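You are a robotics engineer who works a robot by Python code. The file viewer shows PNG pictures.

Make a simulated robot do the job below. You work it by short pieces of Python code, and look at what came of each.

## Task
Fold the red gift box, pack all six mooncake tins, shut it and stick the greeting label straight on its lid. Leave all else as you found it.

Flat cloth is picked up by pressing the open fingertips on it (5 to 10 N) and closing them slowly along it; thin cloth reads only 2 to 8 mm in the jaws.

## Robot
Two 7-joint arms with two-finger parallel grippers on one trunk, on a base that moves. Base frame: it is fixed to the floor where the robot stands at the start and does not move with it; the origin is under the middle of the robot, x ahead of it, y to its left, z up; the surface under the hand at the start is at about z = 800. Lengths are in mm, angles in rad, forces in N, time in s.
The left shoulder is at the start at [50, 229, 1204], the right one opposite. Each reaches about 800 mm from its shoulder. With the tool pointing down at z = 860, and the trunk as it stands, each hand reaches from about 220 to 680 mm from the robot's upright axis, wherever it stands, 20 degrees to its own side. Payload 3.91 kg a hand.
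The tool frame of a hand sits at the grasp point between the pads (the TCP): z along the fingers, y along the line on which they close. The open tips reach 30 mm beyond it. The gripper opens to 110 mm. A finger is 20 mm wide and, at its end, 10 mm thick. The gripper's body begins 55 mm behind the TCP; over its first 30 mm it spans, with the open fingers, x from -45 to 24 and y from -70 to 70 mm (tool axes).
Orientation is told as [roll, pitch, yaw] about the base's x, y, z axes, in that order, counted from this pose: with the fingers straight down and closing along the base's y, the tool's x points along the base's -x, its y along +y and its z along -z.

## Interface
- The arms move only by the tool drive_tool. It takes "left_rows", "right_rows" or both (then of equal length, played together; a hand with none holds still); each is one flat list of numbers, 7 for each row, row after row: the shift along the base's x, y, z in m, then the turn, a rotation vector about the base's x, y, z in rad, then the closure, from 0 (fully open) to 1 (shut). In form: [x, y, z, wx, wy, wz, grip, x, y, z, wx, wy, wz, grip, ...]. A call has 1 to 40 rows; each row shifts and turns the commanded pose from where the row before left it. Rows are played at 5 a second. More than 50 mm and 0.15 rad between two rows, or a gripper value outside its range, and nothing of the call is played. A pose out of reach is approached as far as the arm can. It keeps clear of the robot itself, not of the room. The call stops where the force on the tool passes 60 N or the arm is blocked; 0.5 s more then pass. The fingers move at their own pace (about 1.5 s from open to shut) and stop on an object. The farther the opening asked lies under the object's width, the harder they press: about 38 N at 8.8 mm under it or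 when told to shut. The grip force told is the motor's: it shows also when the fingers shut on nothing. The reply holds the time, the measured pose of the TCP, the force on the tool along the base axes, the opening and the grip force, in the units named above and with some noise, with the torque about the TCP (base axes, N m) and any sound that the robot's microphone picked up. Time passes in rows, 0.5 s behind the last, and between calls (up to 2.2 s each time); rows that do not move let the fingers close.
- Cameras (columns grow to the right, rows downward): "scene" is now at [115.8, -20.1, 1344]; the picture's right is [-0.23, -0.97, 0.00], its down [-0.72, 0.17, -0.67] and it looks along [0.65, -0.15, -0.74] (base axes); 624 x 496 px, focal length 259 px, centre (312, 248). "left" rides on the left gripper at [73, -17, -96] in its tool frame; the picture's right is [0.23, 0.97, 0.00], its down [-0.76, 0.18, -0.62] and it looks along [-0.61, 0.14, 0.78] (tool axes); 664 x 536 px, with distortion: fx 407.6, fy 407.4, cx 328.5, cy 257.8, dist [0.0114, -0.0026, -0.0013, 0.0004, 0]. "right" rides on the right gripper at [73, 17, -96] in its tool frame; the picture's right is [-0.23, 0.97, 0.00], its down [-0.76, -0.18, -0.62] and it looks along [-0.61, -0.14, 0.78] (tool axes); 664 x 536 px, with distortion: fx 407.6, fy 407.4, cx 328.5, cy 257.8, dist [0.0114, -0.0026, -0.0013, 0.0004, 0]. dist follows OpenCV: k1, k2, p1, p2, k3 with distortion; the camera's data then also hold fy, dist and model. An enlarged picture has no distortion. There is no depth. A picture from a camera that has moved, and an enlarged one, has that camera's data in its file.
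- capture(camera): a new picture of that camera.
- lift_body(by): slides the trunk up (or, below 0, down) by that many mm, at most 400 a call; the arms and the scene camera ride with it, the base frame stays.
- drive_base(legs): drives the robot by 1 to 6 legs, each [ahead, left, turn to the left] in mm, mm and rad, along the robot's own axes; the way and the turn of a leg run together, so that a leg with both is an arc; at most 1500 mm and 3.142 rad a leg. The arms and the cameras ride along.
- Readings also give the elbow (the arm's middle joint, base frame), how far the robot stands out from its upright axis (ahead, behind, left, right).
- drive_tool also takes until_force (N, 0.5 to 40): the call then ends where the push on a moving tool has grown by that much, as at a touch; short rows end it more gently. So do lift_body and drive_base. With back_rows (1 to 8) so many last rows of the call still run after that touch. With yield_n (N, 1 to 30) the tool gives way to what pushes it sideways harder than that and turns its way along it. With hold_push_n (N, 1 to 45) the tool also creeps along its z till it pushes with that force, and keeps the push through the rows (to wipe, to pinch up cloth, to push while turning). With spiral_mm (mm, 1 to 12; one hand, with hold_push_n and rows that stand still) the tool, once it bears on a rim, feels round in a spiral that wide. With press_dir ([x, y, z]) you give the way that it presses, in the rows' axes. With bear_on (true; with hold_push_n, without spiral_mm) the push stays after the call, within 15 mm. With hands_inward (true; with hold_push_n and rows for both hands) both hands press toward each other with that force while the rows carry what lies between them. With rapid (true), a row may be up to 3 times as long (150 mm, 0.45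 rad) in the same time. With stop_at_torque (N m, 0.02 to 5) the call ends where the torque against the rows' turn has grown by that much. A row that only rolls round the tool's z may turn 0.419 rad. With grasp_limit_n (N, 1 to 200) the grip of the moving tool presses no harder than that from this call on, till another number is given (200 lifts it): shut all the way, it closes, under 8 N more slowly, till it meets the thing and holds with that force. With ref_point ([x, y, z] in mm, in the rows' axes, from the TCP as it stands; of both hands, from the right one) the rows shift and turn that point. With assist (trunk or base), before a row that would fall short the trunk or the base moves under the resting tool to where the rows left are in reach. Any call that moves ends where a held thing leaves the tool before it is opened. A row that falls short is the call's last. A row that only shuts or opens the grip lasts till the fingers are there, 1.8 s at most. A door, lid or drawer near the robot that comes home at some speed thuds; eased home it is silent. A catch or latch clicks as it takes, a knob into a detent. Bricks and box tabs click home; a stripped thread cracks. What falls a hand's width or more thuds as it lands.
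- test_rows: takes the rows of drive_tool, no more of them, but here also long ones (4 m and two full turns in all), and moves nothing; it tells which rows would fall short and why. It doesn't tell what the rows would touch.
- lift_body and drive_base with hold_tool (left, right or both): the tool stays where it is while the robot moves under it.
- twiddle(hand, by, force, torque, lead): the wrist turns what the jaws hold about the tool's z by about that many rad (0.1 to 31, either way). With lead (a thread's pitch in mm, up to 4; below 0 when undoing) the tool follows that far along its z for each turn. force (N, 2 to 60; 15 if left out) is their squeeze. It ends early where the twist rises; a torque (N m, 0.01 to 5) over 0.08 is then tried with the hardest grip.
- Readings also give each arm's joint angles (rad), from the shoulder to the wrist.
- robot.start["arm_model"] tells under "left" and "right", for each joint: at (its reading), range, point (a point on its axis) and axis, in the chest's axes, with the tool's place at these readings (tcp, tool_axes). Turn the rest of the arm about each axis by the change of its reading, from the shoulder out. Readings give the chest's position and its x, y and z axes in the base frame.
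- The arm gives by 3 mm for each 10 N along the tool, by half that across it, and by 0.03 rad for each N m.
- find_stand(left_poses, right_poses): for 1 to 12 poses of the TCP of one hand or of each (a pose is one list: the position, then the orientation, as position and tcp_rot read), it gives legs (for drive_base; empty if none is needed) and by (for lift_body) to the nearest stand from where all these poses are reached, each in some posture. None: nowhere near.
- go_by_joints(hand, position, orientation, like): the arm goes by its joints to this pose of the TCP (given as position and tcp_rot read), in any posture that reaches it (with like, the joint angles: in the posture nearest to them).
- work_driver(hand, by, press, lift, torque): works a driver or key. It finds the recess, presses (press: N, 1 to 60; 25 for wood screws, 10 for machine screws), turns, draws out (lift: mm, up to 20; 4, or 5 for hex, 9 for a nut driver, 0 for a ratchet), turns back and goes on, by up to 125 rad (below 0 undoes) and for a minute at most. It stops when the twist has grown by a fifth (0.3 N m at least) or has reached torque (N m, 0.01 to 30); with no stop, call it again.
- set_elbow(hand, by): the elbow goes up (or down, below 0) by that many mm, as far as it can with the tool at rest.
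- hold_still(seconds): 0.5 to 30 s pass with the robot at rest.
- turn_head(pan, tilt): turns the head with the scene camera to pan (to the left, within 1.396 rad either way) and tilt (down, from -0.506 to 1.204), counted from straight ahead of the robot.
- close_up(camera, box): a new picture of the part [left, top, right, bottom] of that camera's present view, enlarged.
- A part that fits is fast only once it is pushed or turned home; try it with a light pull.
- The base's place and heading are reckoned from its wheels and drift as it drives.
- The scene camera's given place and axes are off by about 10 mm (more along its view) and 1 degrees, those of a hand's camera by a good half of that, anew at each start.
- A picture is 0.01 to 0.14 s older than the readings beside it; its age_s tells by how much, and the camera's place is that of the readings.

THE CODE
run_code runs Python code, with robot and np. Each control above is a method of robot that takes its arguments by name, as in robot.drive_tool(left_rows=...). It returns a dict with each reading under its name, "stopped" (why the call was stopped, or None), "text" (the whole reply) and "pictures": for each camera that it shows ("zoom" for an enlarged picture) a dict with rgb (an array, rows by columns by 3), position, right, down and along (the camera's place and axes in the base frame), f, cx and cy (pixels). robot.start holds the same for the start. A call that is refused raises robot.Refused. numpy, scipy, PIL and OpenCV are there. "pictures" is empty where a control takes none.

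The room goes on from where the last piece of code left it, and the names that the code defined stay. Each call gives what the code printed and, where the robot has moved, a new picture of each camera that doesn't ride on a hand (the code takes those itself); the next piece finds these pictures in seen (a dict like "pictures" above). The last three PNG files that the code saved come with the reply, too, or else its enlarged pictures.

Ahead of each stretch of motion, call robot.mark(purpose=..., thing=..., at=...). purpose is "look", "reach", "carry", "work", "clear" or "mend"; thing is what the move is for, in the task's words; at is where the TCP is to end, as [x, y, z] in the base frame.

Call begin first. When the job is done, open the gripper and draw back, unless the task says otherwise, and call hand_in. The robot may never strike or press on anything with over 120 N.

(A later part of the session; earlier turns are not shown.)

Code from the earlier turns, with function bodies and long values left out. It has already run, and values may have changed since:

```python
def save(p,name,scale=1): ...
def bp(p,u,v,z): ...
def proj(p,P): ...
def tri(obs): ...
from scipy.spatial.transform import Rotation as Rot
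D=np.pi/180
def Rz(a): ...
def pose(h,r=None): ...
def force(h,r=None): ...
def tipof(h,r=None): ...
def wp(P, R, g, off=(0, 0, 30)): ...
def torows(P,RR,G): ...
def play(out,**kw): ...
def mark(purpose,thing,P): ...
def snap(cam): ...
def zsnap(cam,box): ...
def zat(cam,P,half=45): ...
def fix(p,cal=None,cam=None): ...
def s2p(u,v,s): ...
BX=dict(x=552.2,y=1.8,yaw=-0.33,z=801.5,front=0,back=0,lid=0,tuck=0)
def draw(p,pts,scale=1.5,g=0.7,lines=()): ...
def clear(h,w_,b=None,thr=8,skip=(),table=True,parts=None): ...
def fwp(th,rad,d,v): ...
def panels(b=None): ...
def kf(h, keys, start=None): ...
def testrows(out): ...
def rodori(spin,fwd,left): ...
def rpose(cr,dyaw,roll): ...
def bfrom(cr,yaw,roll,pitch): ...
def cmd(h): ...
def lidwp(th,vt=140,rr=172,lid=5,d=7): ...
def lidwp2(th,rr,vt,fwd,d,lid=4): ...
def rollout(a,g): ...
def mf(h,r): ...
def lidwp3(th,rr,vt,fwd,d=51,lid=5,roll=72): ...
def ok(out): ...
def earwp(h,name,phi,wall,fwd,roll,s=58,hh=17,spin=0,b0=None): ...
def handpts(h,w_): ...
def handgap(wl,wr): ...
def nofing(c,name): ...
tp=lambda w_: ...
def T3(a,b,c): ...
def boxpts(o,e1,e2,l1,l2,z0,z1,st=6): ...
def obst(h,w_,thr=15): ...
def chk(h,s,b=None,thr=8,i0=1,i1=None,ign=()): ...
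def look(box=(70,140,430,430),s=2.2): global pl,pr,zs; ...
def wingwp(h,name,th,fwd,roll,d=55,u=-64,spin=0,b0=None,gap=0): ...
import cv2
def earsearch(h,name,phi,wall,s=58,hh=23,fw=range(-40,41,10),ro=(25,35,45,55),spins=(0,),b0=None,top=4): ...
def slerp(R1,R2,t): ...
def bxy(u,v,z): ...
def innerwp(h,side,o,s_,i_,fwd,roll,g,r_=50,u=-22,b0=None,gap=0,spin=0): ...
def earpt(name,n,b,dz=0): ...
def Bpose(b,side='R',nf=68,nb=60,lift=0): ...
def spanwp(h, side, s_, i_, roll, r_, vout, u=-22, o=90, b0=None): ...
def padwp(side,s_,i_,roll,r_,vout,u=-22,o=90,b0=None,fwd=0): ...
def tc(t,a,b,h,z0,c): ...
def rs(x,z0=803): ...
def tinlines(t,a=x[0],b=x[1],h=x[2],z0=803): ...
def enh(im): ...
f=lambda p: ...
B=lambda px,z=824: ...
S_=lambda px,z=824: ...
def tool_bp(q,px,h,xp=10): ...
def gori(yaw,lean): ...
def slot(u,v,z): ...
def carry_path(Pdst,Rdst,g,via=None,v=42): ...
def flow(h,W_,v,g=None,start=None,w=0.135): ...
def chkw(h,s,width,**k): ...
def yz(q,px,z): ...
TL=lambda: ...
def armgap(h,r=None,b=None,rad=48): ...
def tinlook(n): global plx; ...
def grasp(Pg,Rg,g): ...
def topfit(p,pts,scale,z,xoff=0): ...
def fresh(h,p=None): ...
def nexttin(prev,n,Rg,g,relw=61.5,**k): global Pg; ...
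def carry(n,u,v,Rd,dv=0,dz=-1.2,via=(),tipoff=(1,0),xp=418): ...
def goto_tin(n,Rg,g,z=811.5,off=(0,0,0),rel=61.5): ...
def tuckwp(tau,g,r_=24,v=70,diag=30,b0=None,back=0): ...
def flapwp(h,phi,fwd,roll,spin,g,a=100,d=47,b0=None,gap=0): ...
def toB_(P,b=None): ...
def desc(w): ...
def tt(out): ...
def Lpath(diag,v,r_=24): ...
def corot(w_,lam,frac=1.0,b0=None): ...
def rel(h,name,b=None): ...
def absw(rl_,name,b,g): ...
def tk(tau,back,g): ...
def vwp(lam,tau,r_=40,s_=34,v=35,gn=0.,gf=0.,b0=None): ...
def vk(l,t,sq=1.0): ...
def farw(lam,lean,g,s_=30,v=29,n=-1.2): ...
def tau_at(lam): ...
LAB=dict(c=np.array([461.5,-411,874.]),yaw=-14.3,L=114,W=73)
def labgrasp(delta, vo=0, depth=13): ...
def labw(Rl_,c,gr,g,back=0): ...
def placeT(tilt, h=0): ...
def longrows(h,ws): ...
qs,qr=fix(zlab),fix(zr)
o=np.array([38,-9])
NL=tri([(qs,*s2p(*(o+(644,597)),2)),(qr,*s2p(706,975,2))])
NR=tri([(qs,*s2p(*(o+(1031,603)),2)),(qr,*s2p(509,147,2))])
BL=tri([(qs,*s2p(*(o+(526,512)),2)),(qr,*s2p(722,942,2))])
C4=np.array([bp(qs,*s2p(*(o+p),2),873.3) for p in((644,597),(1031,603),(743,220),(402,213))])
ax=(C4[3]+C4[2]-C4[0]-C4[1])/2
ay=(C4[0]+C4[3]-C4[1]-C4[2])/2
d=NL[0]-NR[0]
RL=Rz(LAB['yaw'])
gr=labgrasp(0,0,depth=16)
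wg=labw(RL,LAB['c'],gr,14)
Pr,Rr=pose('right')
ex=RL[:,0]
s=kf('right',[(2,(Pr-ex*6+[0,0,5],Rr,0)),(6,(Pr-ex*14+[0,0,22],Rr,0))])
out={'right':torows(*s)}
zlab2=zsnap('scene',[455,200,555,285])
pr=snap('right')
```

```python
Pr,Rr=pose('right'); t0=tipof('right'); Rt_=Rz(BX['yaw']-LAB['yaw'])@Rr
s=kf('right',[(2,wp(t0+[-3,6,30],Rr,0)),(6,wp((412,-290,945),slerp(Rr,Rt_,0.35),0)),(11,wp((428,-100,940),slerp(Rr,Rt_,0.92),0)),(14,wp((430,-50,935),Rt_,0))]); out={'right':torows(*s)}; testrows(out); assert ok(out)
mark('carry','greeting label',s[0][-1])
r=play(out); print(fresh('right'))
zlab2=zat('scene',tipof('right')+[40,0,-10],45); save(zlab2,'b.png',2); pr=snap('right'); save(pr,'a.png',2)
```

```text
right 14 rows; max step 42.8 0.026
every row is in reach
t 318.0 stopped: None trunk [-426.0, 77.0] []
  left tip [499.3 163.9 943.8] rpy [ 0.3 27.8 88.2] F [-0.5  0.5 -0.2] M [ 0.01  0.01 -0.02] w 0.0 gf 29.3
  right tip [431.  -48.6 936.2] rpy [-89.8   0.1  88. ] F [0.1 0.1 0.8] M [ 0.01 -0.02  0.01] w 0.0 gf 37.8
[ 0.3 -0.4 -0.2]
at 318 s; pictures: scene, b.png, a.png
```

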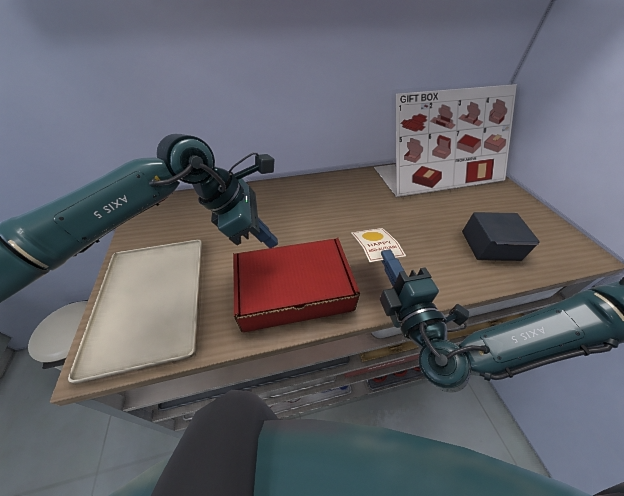

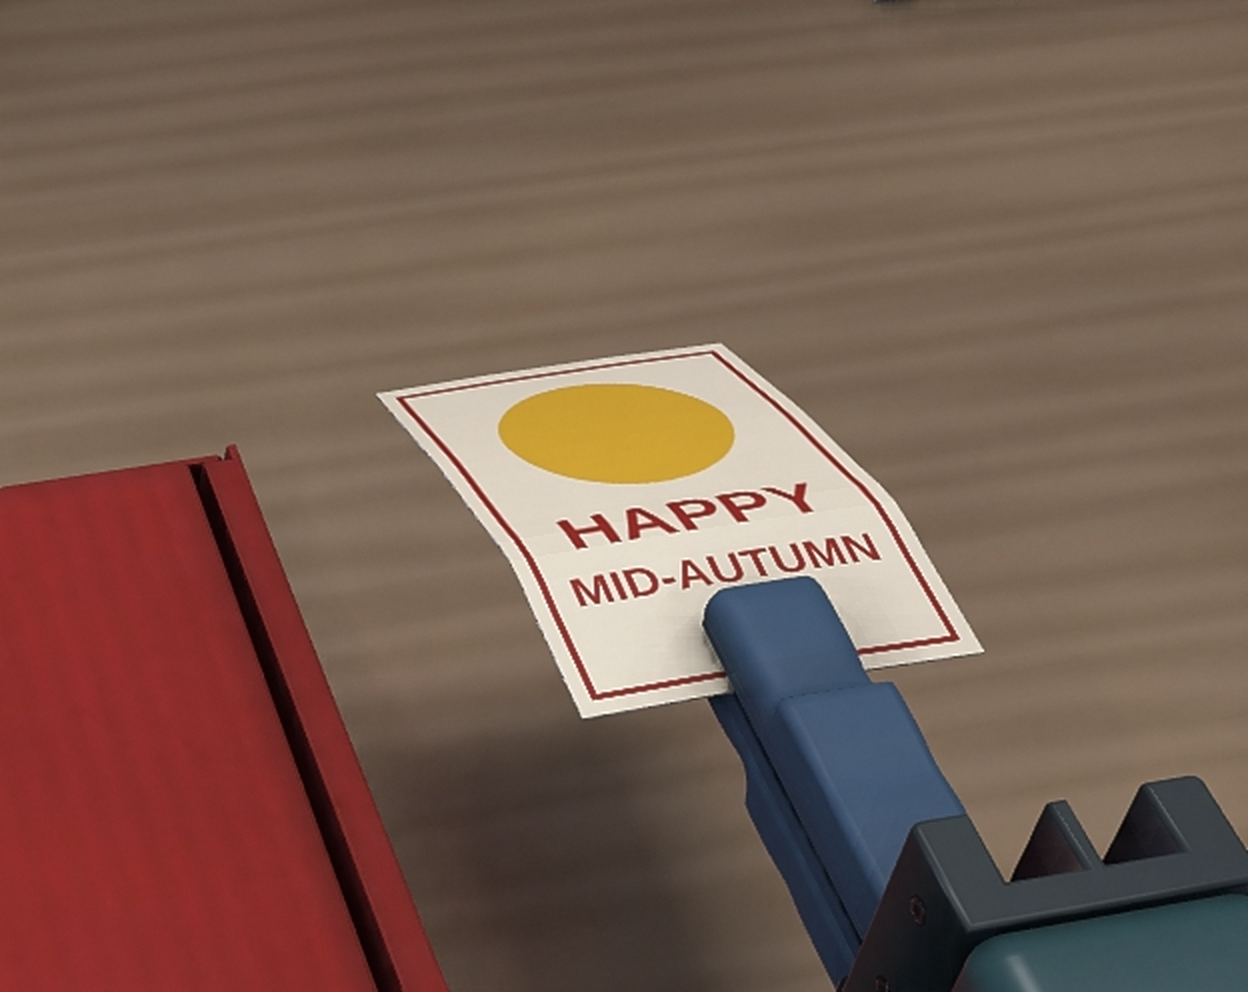

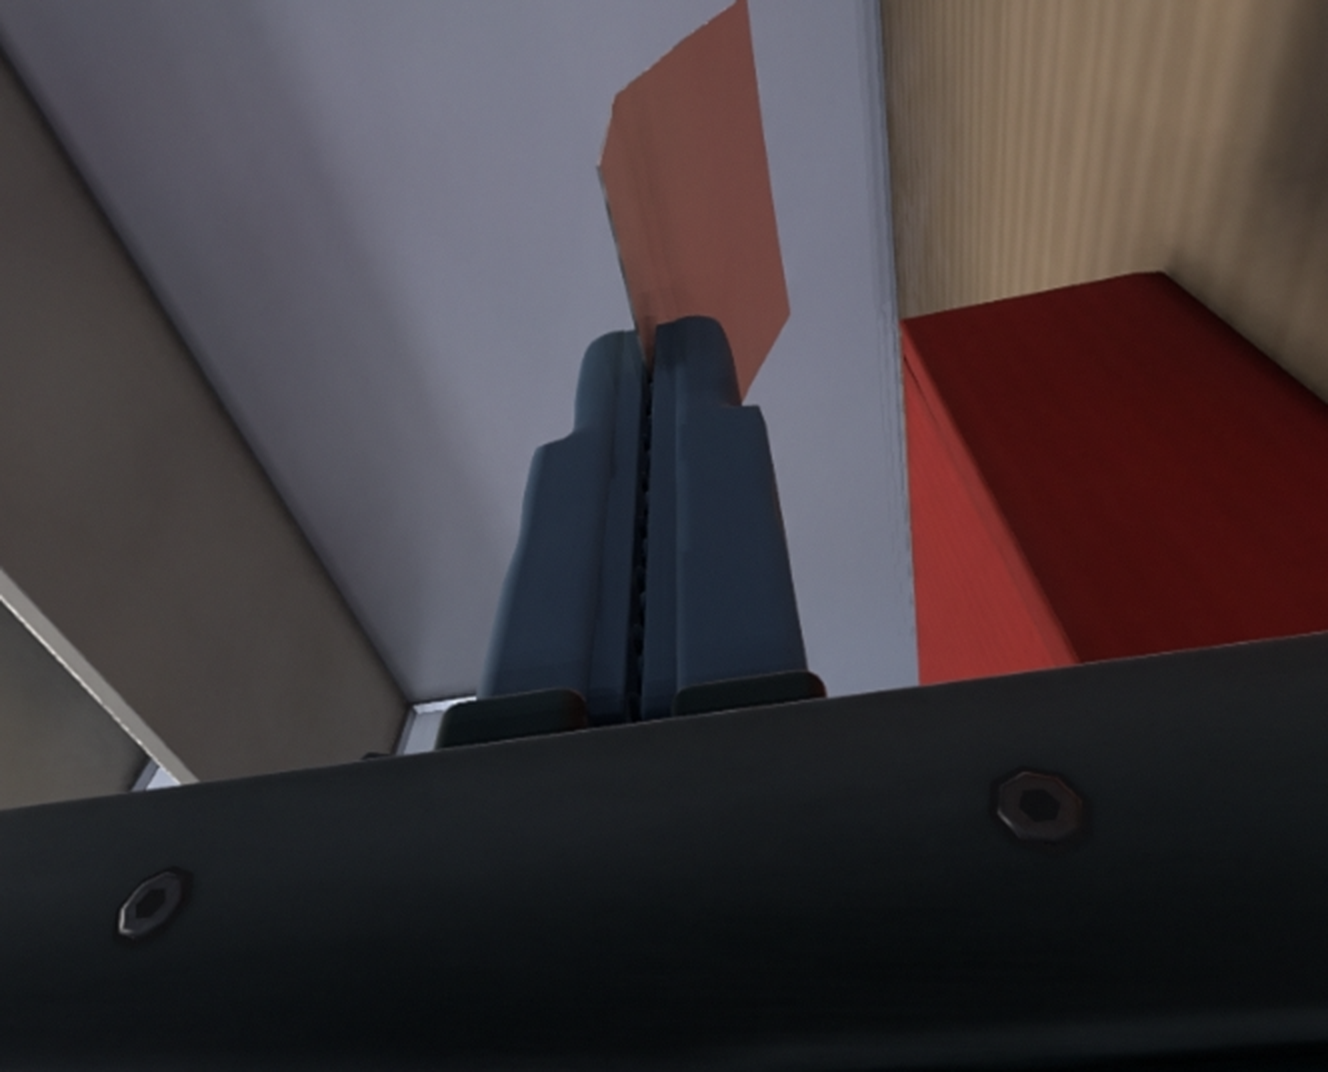

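```python
qs,qr=fix(zlab2),fix(pr); P_,R_=pose('right')
for pt in([-10,-1,30],[10,-1,30],[-10,-11,30],[10,-11,30]): print(pt,(proj(qs,P_+R_@pt)*2+.5).round())
pts={}
for nm,a,b in(('FL',(377,394),(790,314)),('FR',(722,344),(746,-3)),('NR',(984,652),(599,167)),('HR',(893,495),(616,97))):
    X,e=tri([(qs,*s2p(*a,2)),(qr,*s2p(*b,2))]); pts[nm]=X; print(nm,X.round(1),e,'tool',((X-P_)@R_).round(1))
zn=pts['NR'][2]; NLp=bp(qs,*s2p(583,717,2),zn); d=NLp-pts['NR']; print('near edge',NLp.round(1),np.linalg.norm(d),np.arctan2(d[1],d[0])/D-90)
d=pts['FL']-pts['FR']; print('far edge',np.linalg.norm(d),np.arctan2(d[1],d[0])/D-90)
zb=zsnap('scene',[225,225,370,340]); save(zb,'b.png',2.6); pl=snap('left'); save(pl,'a.png',2)
```

```text
[-10, -1, 30] [708. 608.]
[10, -1, 30] [813. 592.]
[-10, -11, 30] [719. 571.]
[10, -11, 30] [826. 554.]
FL [524.1 -13.  909.3] [array([ 1.6, -2. ]), array([1.4, 1.2])] tool [-39.2  26.4 121.5]
FR [521.  -87.9 909.4] [array([ 1.8, -1.4]), array([1.5, 1.7])] tool [ 35.7  26.4 121.1]
NR [412.4 -83.9 935.2] [array([ 1.2, -0.8]), array([1.6, 1.5])] tool [35.6  0.9 12.3]
HR [451.4 -85.4 935.2] [array([ 1. , -0.7]), array([1.1, 1.1])] tool [35.6  0.7 51.3]
near edge [414.8  -8.8 935.2] 75.1497034739431 -1.8262444702303071
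far edge 74.93907732006407 -2.3331764412389475
at 318 s; pictures: b.png, a.png
```

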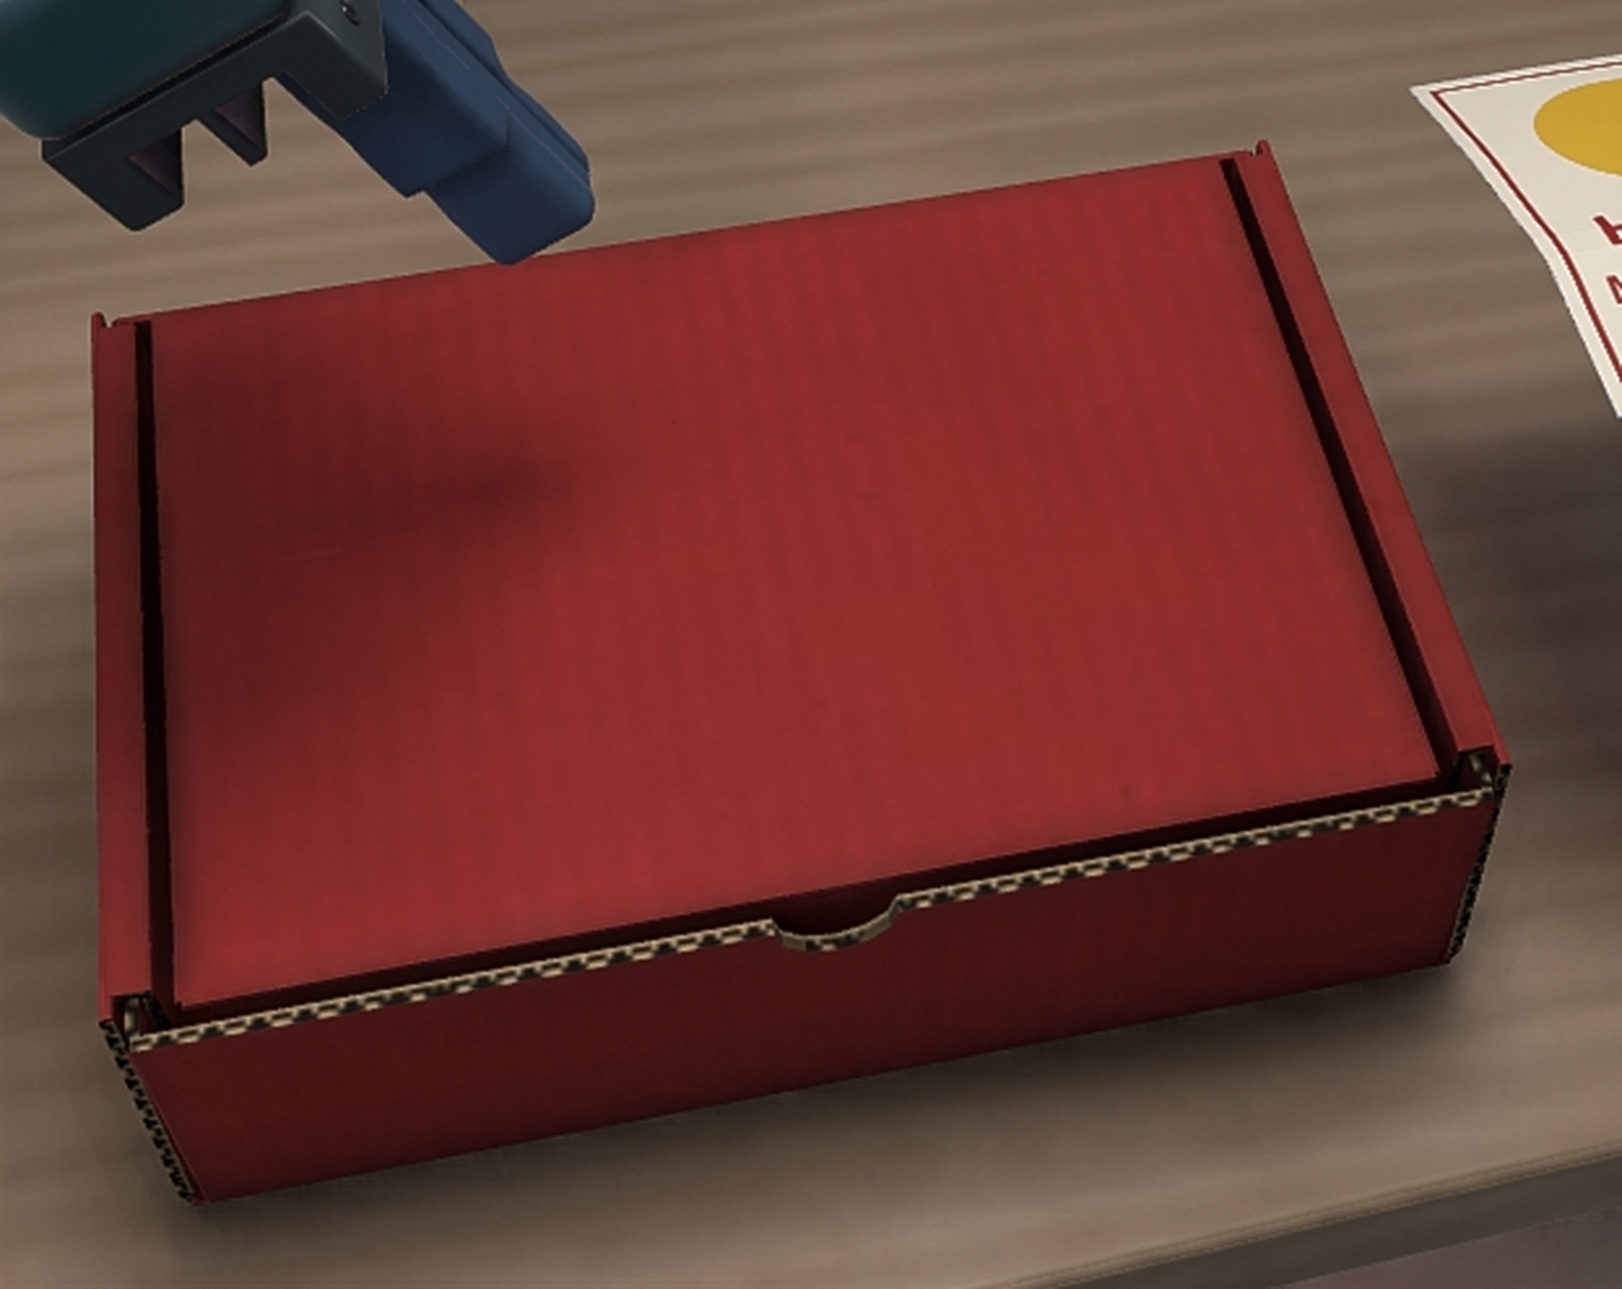

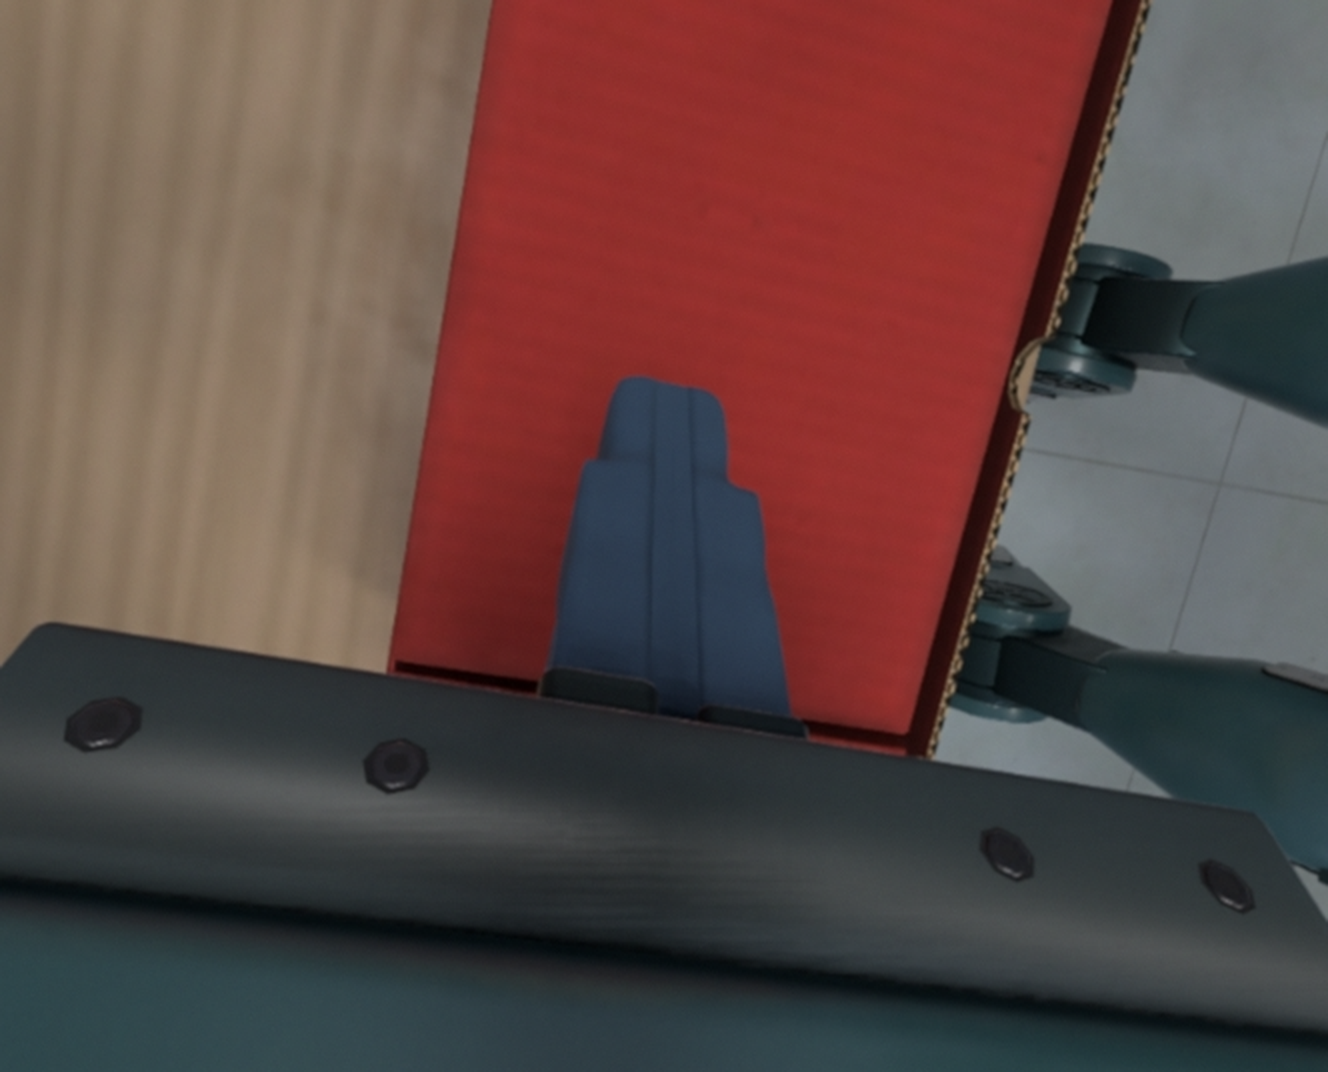

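```python
Hm=cv2.getPerspectiveTransform(np.float32([(404,605),(786,555),(755,842),(383,897)]),np.float32([(80.5,124),(80.5,-124),(-80.5,-124),(-80.5,124)]))
lc=cv2.perspectiveTransform(np.float32([[(567,627),(681,611),(661,816),(548,832)]]),Hm)[0]; print(lc.round(1),lc.mean(0).round(1))
qb=fix(zb); LC=np.array([bp(qb,*s2p(*p,2.6),z) for p,z in(((152,318),875),((1221,156),875),((1438,772),873.5),((178,1003),873.5))]); print(LC.round(1),LC.mean(0).round(1))
for a,b,o_ in((0,3,0),(1,2,0),(0,1,90),(3,2,90)):
    d=LC[a]-LC[b]; print(round(np.linalg.norm(d),1),round(np.arctan2(d[1],d[0])/D-o_,2))
OC=np.array([bp(qb,*s2p(*p,2.6),875) for p in((92,314),(1268,141),(1511,765),(99,1020))]); print(OC.round(1),OC.mean(0).round(1))
ql=fix(pl); e=np.array([bp(ql,*s2p(*p,2),z) for p,z in(((493,0),875),((389,665),875),((1109,0),873.5),((908,733),873.5))]); print(e.round(1))
for a,b in((1,0),(3,2)):
    d=e[a]-e[b]; print(round(np.arctan2(d[1],d[0])/D-90,2))
```

```text
[[ 56.7  17.1]
 [ 57.2 -57.5]
 [-57.3 -57.6]
 [-57.1  17.7]] [ -0.1 -20.1]
[[551.8 243.7 875. ]
 [545.2  19.1 875. ]
 [390.1  25.1 873.5]
 [396.6 247.  873.5]] [470.9 133.7 874.2]
155.2 -1.22
155.3 -2.21
224.7 -1.67
222.0 -1.68
[[555.7 255.6 875. ]
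 [547.2   8.  875. ]
 [387.6  12.4 875. ]
 [395.7 259.8 875. ]] [471.6 133.9 875. ]
[[548.7  72.8 875. ]
 [554.  245.  875. ]
 [393.7  38.5 873.5]
 [398.5 247.  873.5]]
-1.74
-1.34
at 318 s; pictures: none, as the robot has not moved
```

```python
YL=-1.68; Rlid=Rz(YL); LIDC=np.array([471.2,133.8,0]); 
def lidp(u,v,z): return LIDC+Rlid@np.array([u,v,0.])+[0,0,z]
BX.update(x=471.0,y=133.8,yaw=YL)
Rlev=Rlid@labgrasp(0)[1]
Pt=lidp(57-91.3,-20-1.7,875+26.4+9); print(Pt)
t0=tipof('right')
s=kf('right',[(3,wp(t0+[1,55,-5],Rlev,0)),(6,wp(Pt+[0,-35,5],Rlev,0)),(9,wp(Pt,Rlev,0))]); out={'right':torows(*s)}; testrows(out); assert ok(out); chk('right',s,thr=12)
mark('carry','greeting label',s[0][-1])
r=play(out); print(fresh('right'),fresh('left'))
def labview():
    global zb,pl,pr
    zb=zsnap('scene',[225,225,370,340]); pl=snap('left'); pr=snap('right')
    tg=[lidp(u,v,874.6) for u,v in((57,17.5),(57,-57.5),(-57,-57.5),(-57,17.5),(57,17.5))]
    save(draw(fix(zb),(),2.6,0.85,[tg]),'b.png'); save(np.hstack([draw(fix(pl),(),1.4,0.85,[tg]),draw(fix(pr),(),1.4,0.85,[tg])]),'a.png')
labview()
```

```text
[436.279 113.115 910.4  ]
right 9 rows; max step 27.4 0.002
every row is in reach
t 320.2 stopped: None trunk [-426.0, 77.0] []
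  left tip [499.3 164.  943.7] rpy [ 0.3 27.8 88.2] F [0.3 0.  0.3] M [-0.02  0.02 -0.03] w 0.0 gf 29.8
  right tip [434.3 113.4 910.5] rpy [-90.1  -0.2  88.1] F [-0.6  0.3  0.1] M [-0.03  0.01  0.01] w 0.0 gf 37.9
[ 0.5 -0.4  0.3] [-1.   0.1  0.7]
at 320 s; pictures: scene, b.png, a.png
```

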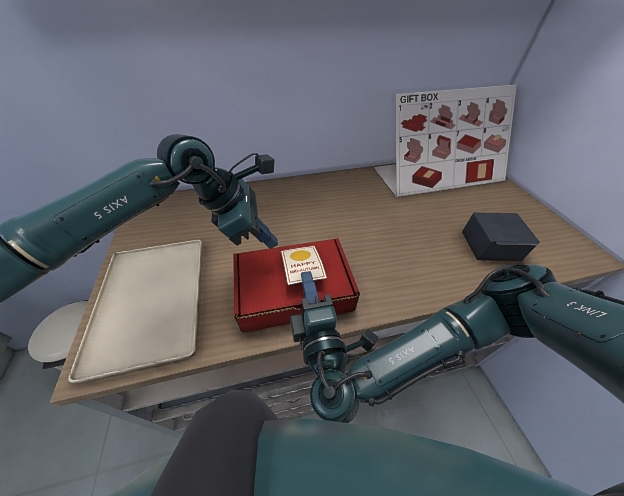

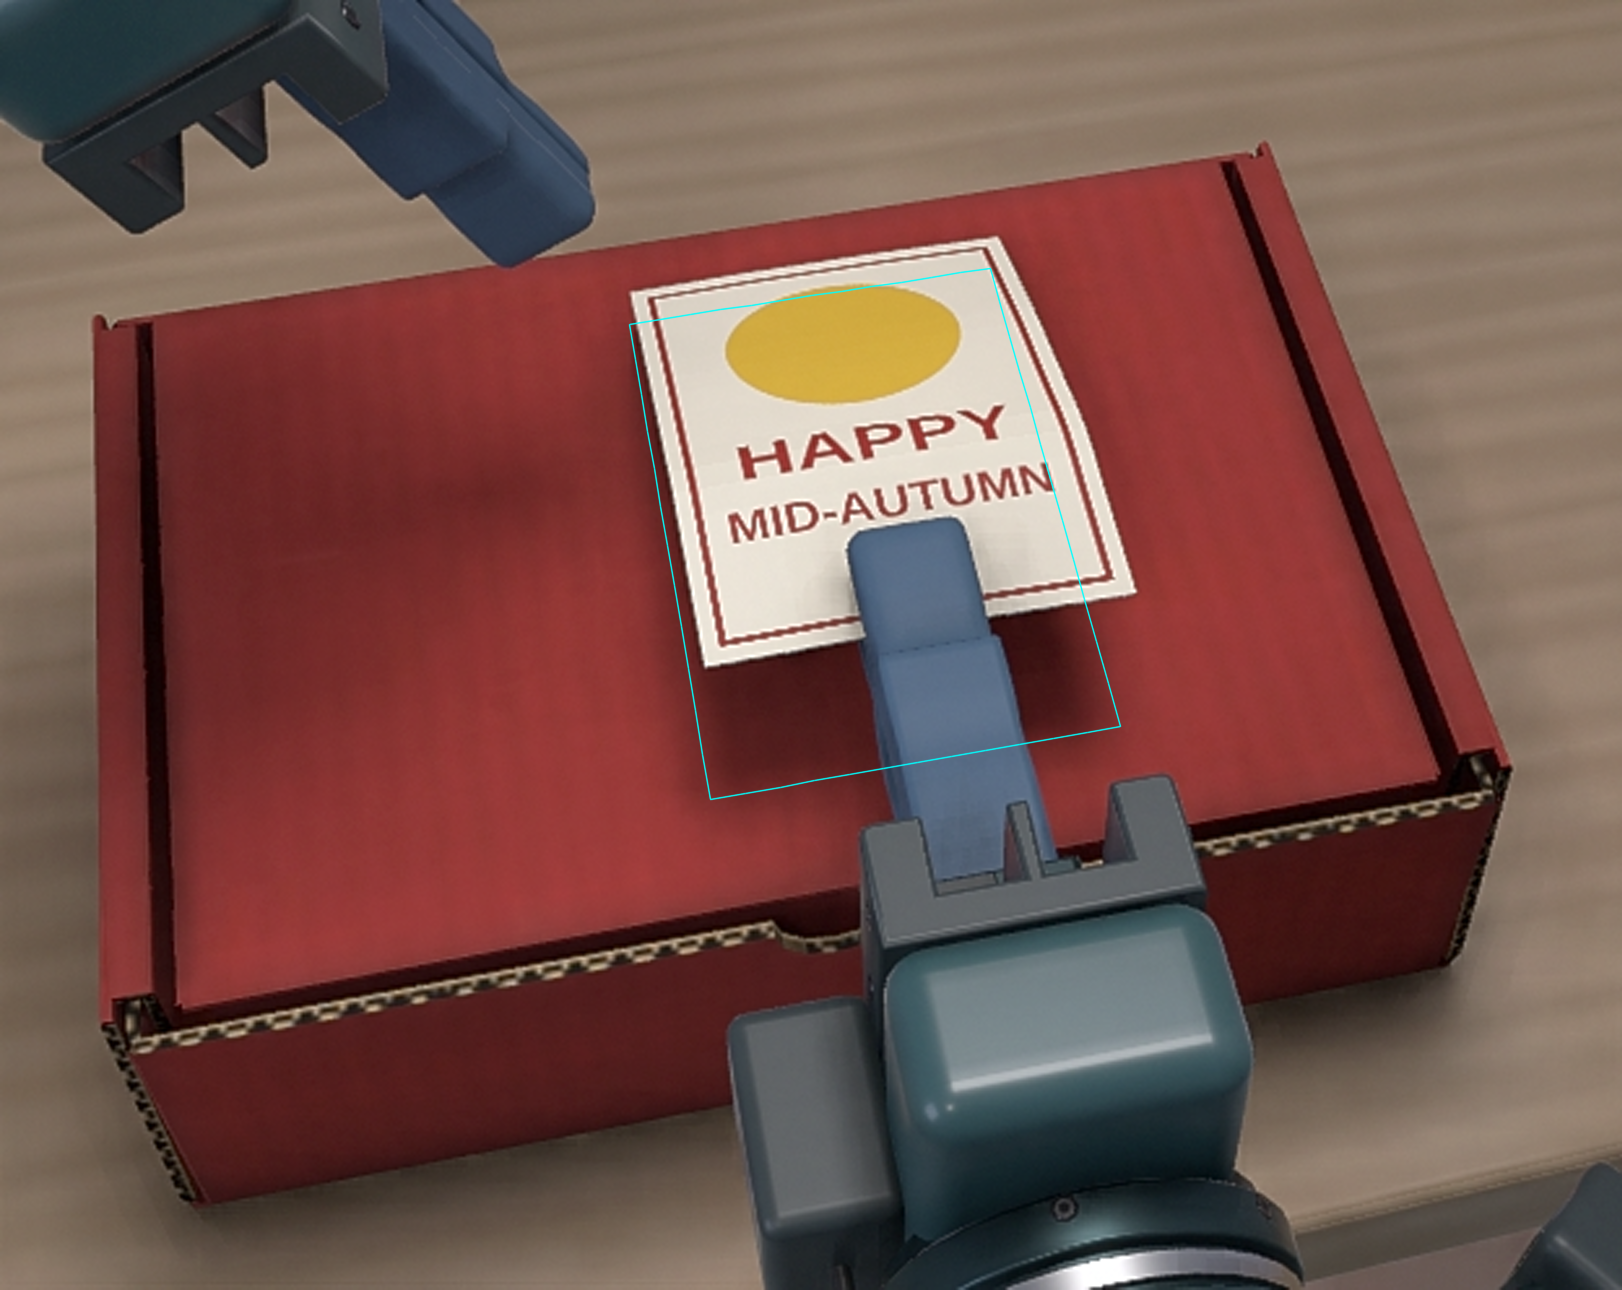

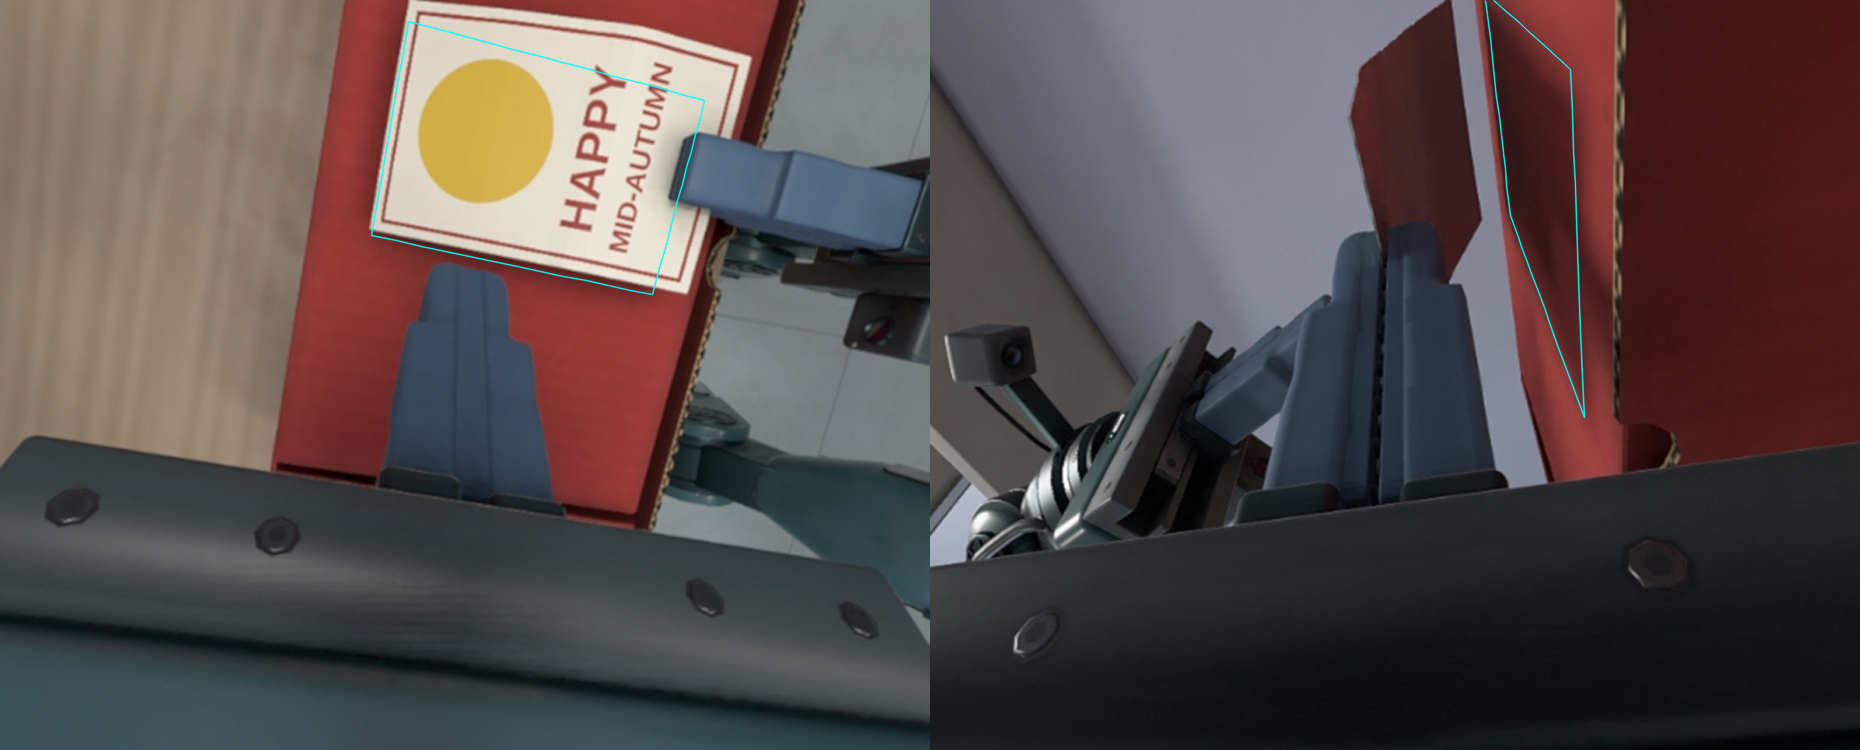

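```python
qb,ql,qr=fix(zb),fix(pl),fix(pr)
def inlid(X): d=Rlid.T@(X-LIDC); return d.round(1)
CC={}
for nm,a,b,c in(('FL',(630,292),(370,230),(552,218)),('FR',(999,236),(409,-2),(520,0)),('NL',(704,668),(686,294),None),('NR',(1137,593),(753,57),(420,117))):
    ob=[(qb,*s2p(*a,2.6)),(ql,*s2p(*b,1.4))]+([(qr,*s2p(*c,1.4))] if c else [])
    X,e=tri(ob); CC[nm]=X; print(nm,inlid(X),e,'scene+left only',inlid(tri(ob[:2])[0]))
for a,b,o_ in(('FL','NL',0),('FR','NR',0),('FL','FR',90),('NL','NR',90)):
    d=CC[a]-CC[b]; print(a,b,round(np.arctan2(d[1],d[0])/D-o_-YL,2))
print('tip',inlid(tipof('right')))
```

```text
FL [ 56.8  16.2 885. ] [array([ 0.5, -1. ]), array([0.5, 0.6]), array([0.6, 0.1])] scene+left only [ 57.2  16.2 883.9]
FR [ 56.7 -59.1 885.4] [array([-0.4, -1.4]), array([1. , 3.6]), array([-0.4, -3.3])] scene+left only [ 57.4 -60.2 883.9]
NL [-52.8  15.5 909. ] [array([ 0.2, -0. ]), array([-0.1,  0.2])] scene+left only [-52.8  15.5 909. ]
NR [-53.1 -59.4 910.1] [array([-1.3, -0.4]), array([0.3, 3.5]), array([-2.4, -8.2])] scene+left only [-52.8 -60.5 909.5]
FL NL 0.37
FR NR 0.17
FL FR -0.07
NL NR -0.25
tip [-35.8 -21.9 910.8]
at 320 s; pictures: none, as the robot has not moved
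```

```python
t0=tipof('right'); Rr=pose('right')[1]; eu,ev=Rlid[:,0],Rlid[:,1]
def tilt(R_,a): return Rot.from_rotvec(ev*a*D).as_matrix()@R_
base=t0+ev*1.6; 
def rk(du,z,a,g=0): P=base+eu*du; P[2]=z; return wp(P,tilt(Rr,a),g)
sr=kf('right',[(2,rk(0,904,0)),(3,rk(0,900,0.5)),(5,rk(-1.0,894,5)),(7,rk(-2.5,888.8,10)),(9,rk(-2.6,888.5,10))])
Rl=pose('left')[1]
def dab(u,v,h): return wp(lidp(u,v,874.3+0.0097*u+h),Rl,0,off=(-9,0,30))
sl=kf('left',[(3,dab(32,18,56)),(6,dab(37,-10,28)),(9,dab(38,-20,7))])
out={'left':torows(*sl),'right':torows(*sr)}; testrows(out); assert ok(out)
print(clear('right',(sr[0][-1],sr[1][-1],0),thr=12),handgap((sl[0][-1],sl[1][-1],0),(sr[0][-1],sr[1][-1],0)))
mark('carry','greeting label',sr[0][-1])
r=play(out); print(fresh('right'),fresh('left')); labview()
```

```text
left 9 rows; max step 15.1 0.0
right 9 rows; max step 3.7 0.044
every row is in reach
[('fin+', 'front', 5.4), ('tip+', 'lid', 5.5), ('fin+', 'lid', 4.1), ('fin+', 'tuck', 5.8)] 59.0
t 322.3 stopped: None trunk [-426.0, 77.0] []
  left tip [509.5 105.1 883.7] rpy [ 0.3 27.7 88. ] F [ 0.5  0.5 -0.2] M [-0.01 -0.    0.01] w 0.0 gf 29.5
  right tip [433.5 113.6 886.5] rpy [-80.   -0.1  88.2] F [0.3 0.2 0.9] M [-0.01  0.01 -0.01] w 0.0 gf 37.8
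[0.3 0.8 1.1] [-1.  -0.5  1.2]
at 322 s; pictures: scene, b.png, a.png
```

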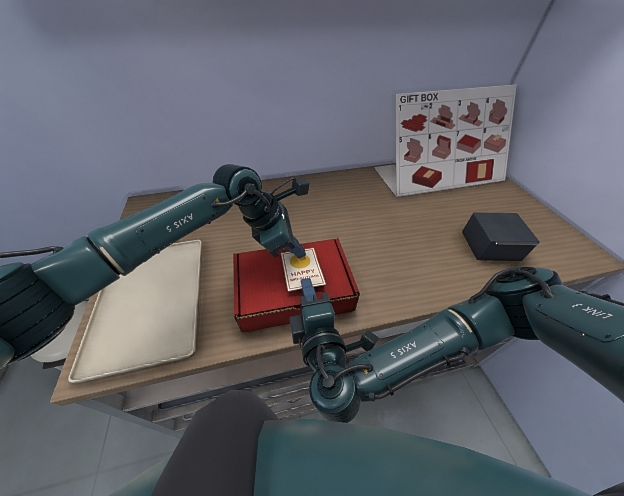

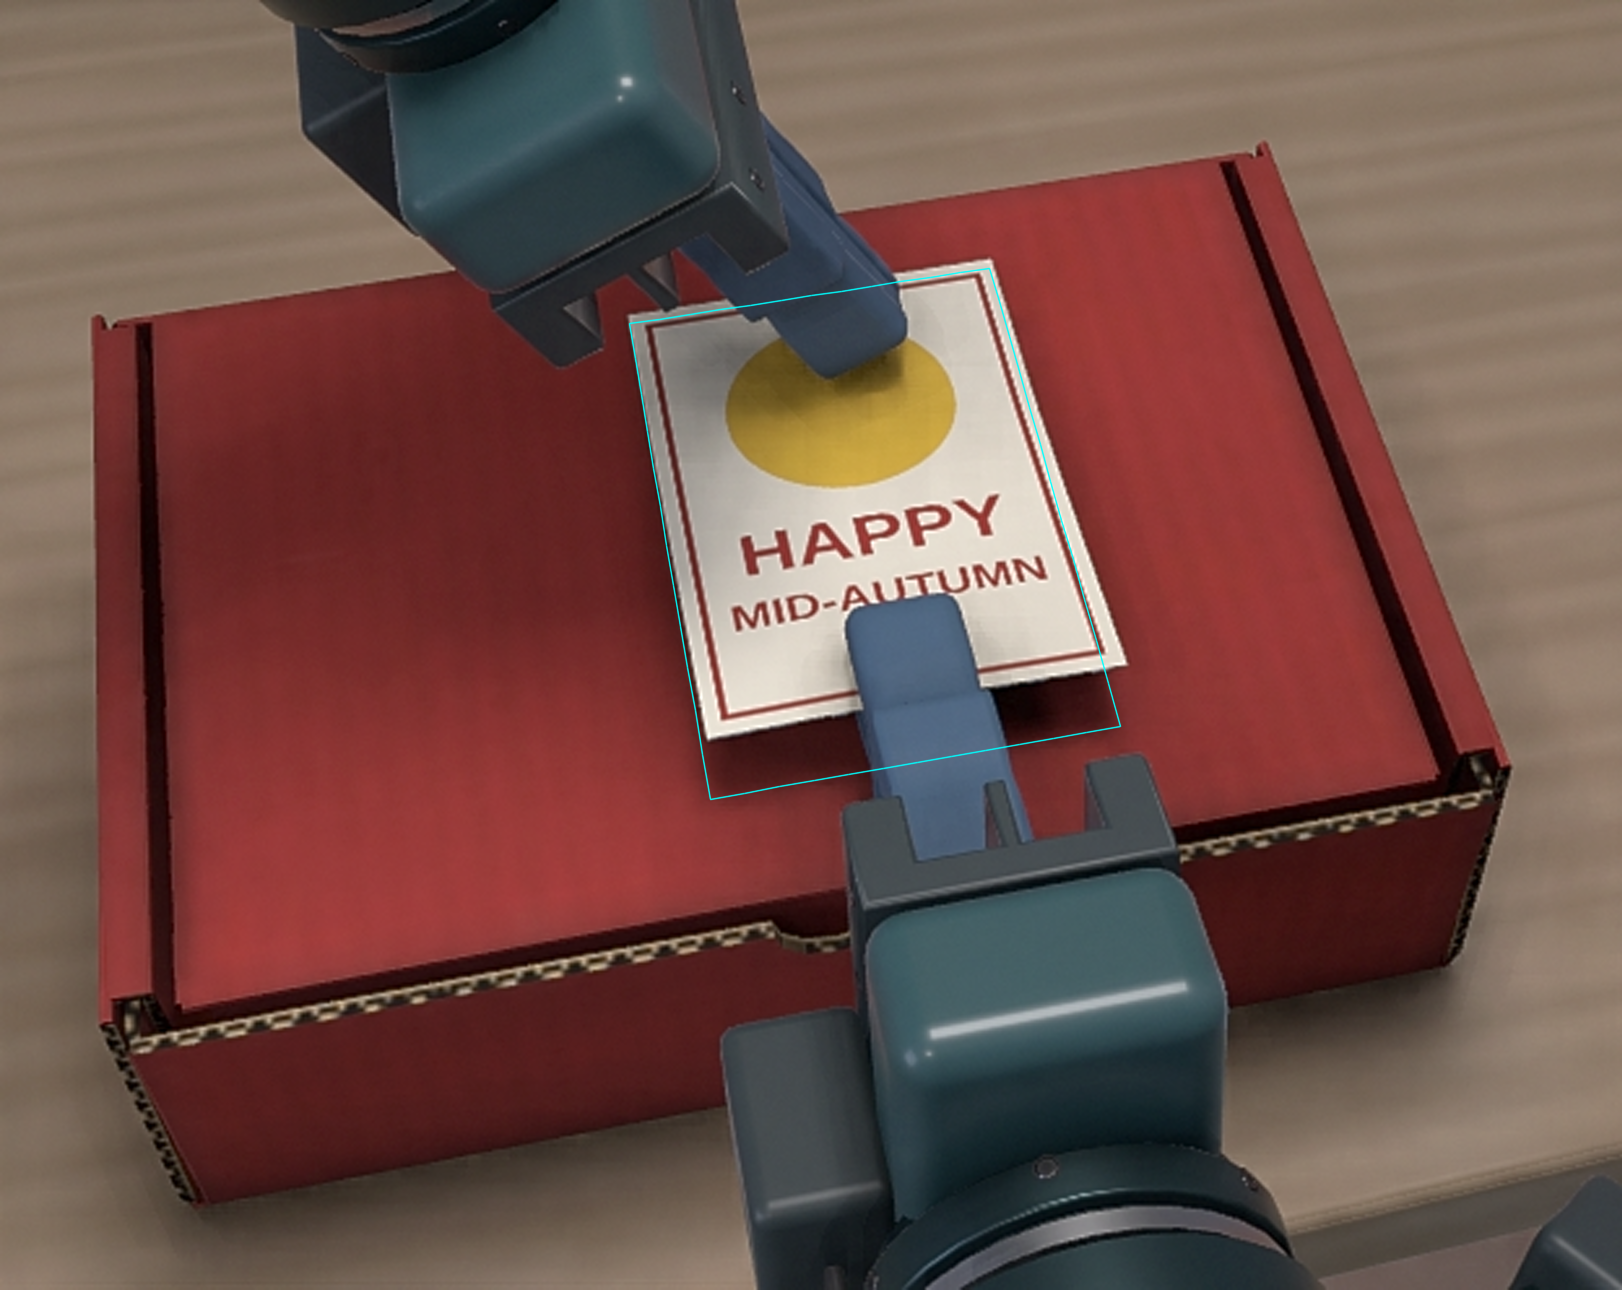

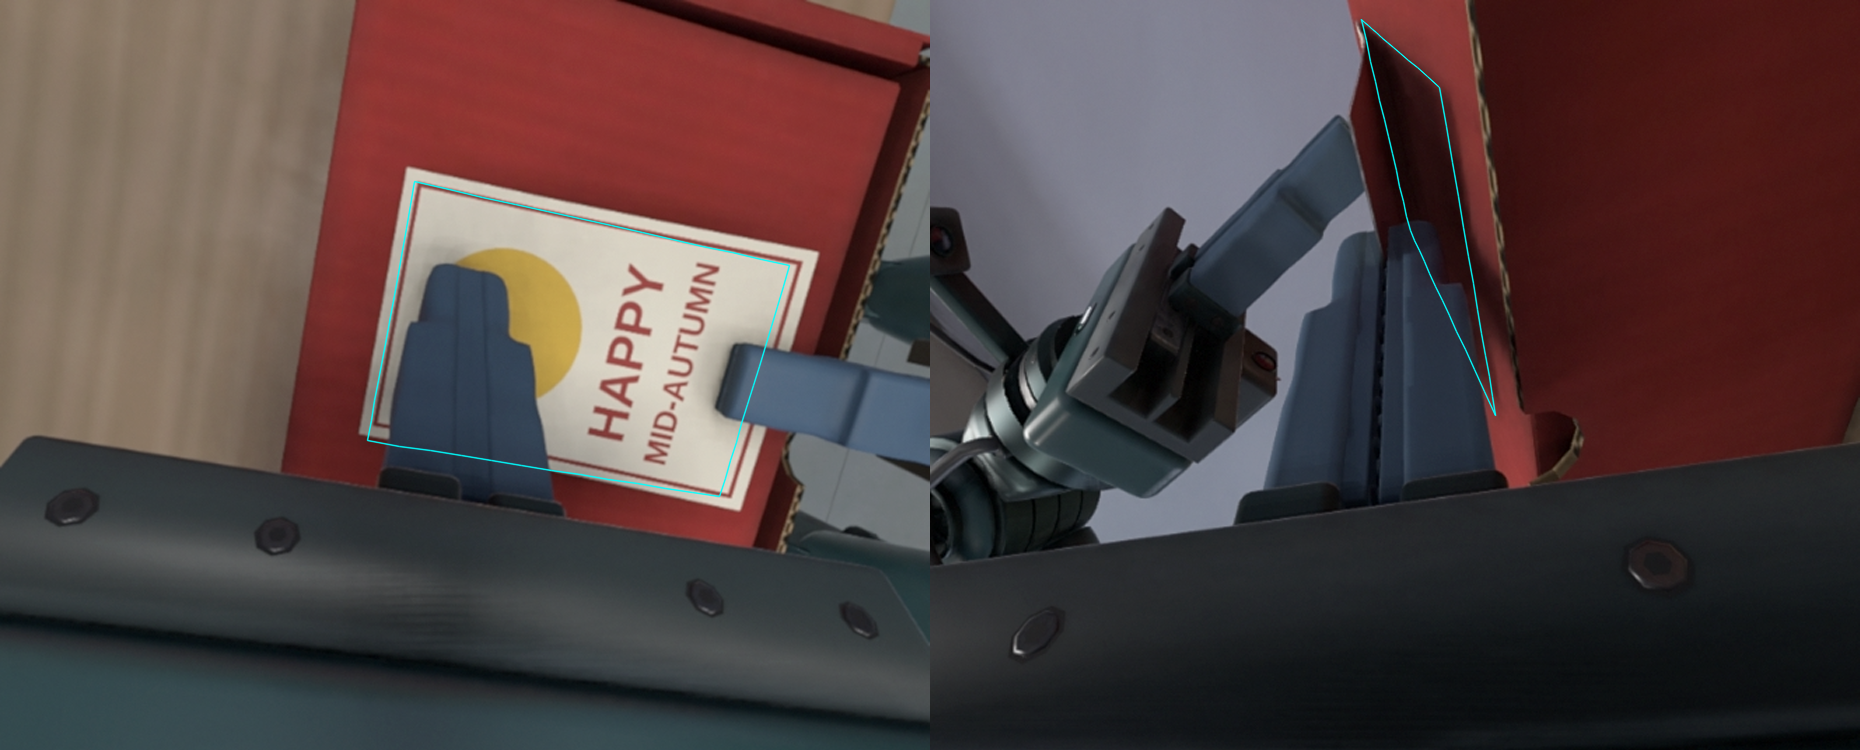

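```python
qb,ql=fix(zb),fix(pl)
for nm,p in(('FL',(628,315)),('FR',(991,259))): print('scene',nm,inlid(bp(qb,*s2p(*p,2.6),875.3)))
for nm,p in(('lid BL',(152,320)),('lid BR',(1221,158))): print('scene',nm,inlid(bp(qb,*s2p(*p,2.6),875)))
for nm,p,z in(('FL',(359,434),875.3),('FR',(407,167),875.3),('back edge',(357,0),875),('back edge',(281,472),875),('lid FR',(900,84),873.5),('lid right edge',(625,0),874.3)): print('left',nm,inlid(bp(ql,*s2p(*p,1.4),z)))
for nm,a,b in(('NL',(707,740),(740,510)),('NR',(1127,664),(819,252))): print(nm,inlid(tri([(qb,*s2p(*a,2.6)),(ql,*s2p(*b,1.4))])[0]))
```

```text
scene FL [ 58.7  17.4 875.3]
scene FR [ 58.7 -58.2 875.3]
scene lid BL [ 77.4 112.4 875. ]
scene lid BR [  77.4 -112.5  875. ]
left FL [ 59.6  15.7 875.3]
left FR [ 59.6 -60.6 875.3]
left back edge [ 79.3 -97.4 875. ]
left back edge [ 79.8  31.  875. ]
left lid FR [ -74.2 -113.2  873.5]
left lid right edge [  11.  -114.5  874.3]
NL [-54.4  16.1 889.1]
NR [-53.7 -60.  889.2]
at 322 s; pictures: none, as the robot has not moved
```

```python
Pl,Rl=pose('left'); Pr,Rr=pose('right'); zt=Rr[:,2]; up=np.array([0,0,3.5]); t0=tipof('right')
Rend=Rz(12)@tilt(Rr,10)
sr=kf('right',[(4,(Pr,Rr,0)),(5,(Pr+up*.5,Rr,8)),(6,(Pr+up,Rr,8)),(8,(Pr+up,Rr,8)),(11,(Pr+up-zt*24,Rr,8)),(13,wp(t0-zt*44+[0,-14,10],Rr,10)),(16,wp((378,25,930),slerp(Rr,Rend,0.5),45)),(20,wp((365,-90,950),Rend,100))])
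sl=kf('left',[(2,(Pl+[0,0,-6],Rl,0)),(4,(Pl+[0,0,-9],Rl,0)),(20,(Pl+[0,0,-9],Rl,0))])
out={'left':torows(*sl),'right':torows(*sr)}; testrows(out); assert ok(out); chk('right',sr,thr=6,i0=8)
mark('work','greeting label',sl[0][-1])
r=play({h:x[:4] for h,x in out.items()})
print(force('left'))
if force('left')[2]>3.5 and not r['stopped']:
    mark('clear','greeting label',sr[0][-1]); r=play({h:x[4:] for h,x in out.items()})
print(fresh('right'),fresh('left')); labview()
```

```text
left 20 rows; max step 3.4 0.0
right 20 rows; max step 32.2 0.045
right hand would fall short: row 19 (row 19: joint 4 at its end (1 is at the shoulder); short by 29.0 mm and 0.035 rad; another posture of the arm reaches the last pose; with assist the robot looks for a place from which the rows are in reach)
Traceback (most recent call last):
  File "code202", line 5, in <module>
    out={'left':torows(*sl),'right':torows(*sr)}; testrows(out); assert ok(out); chk('right',sr,thr=6,i0=8)
                                                                        ~~^^^^^
AssertionError
at 322 s; pictures: scene
```

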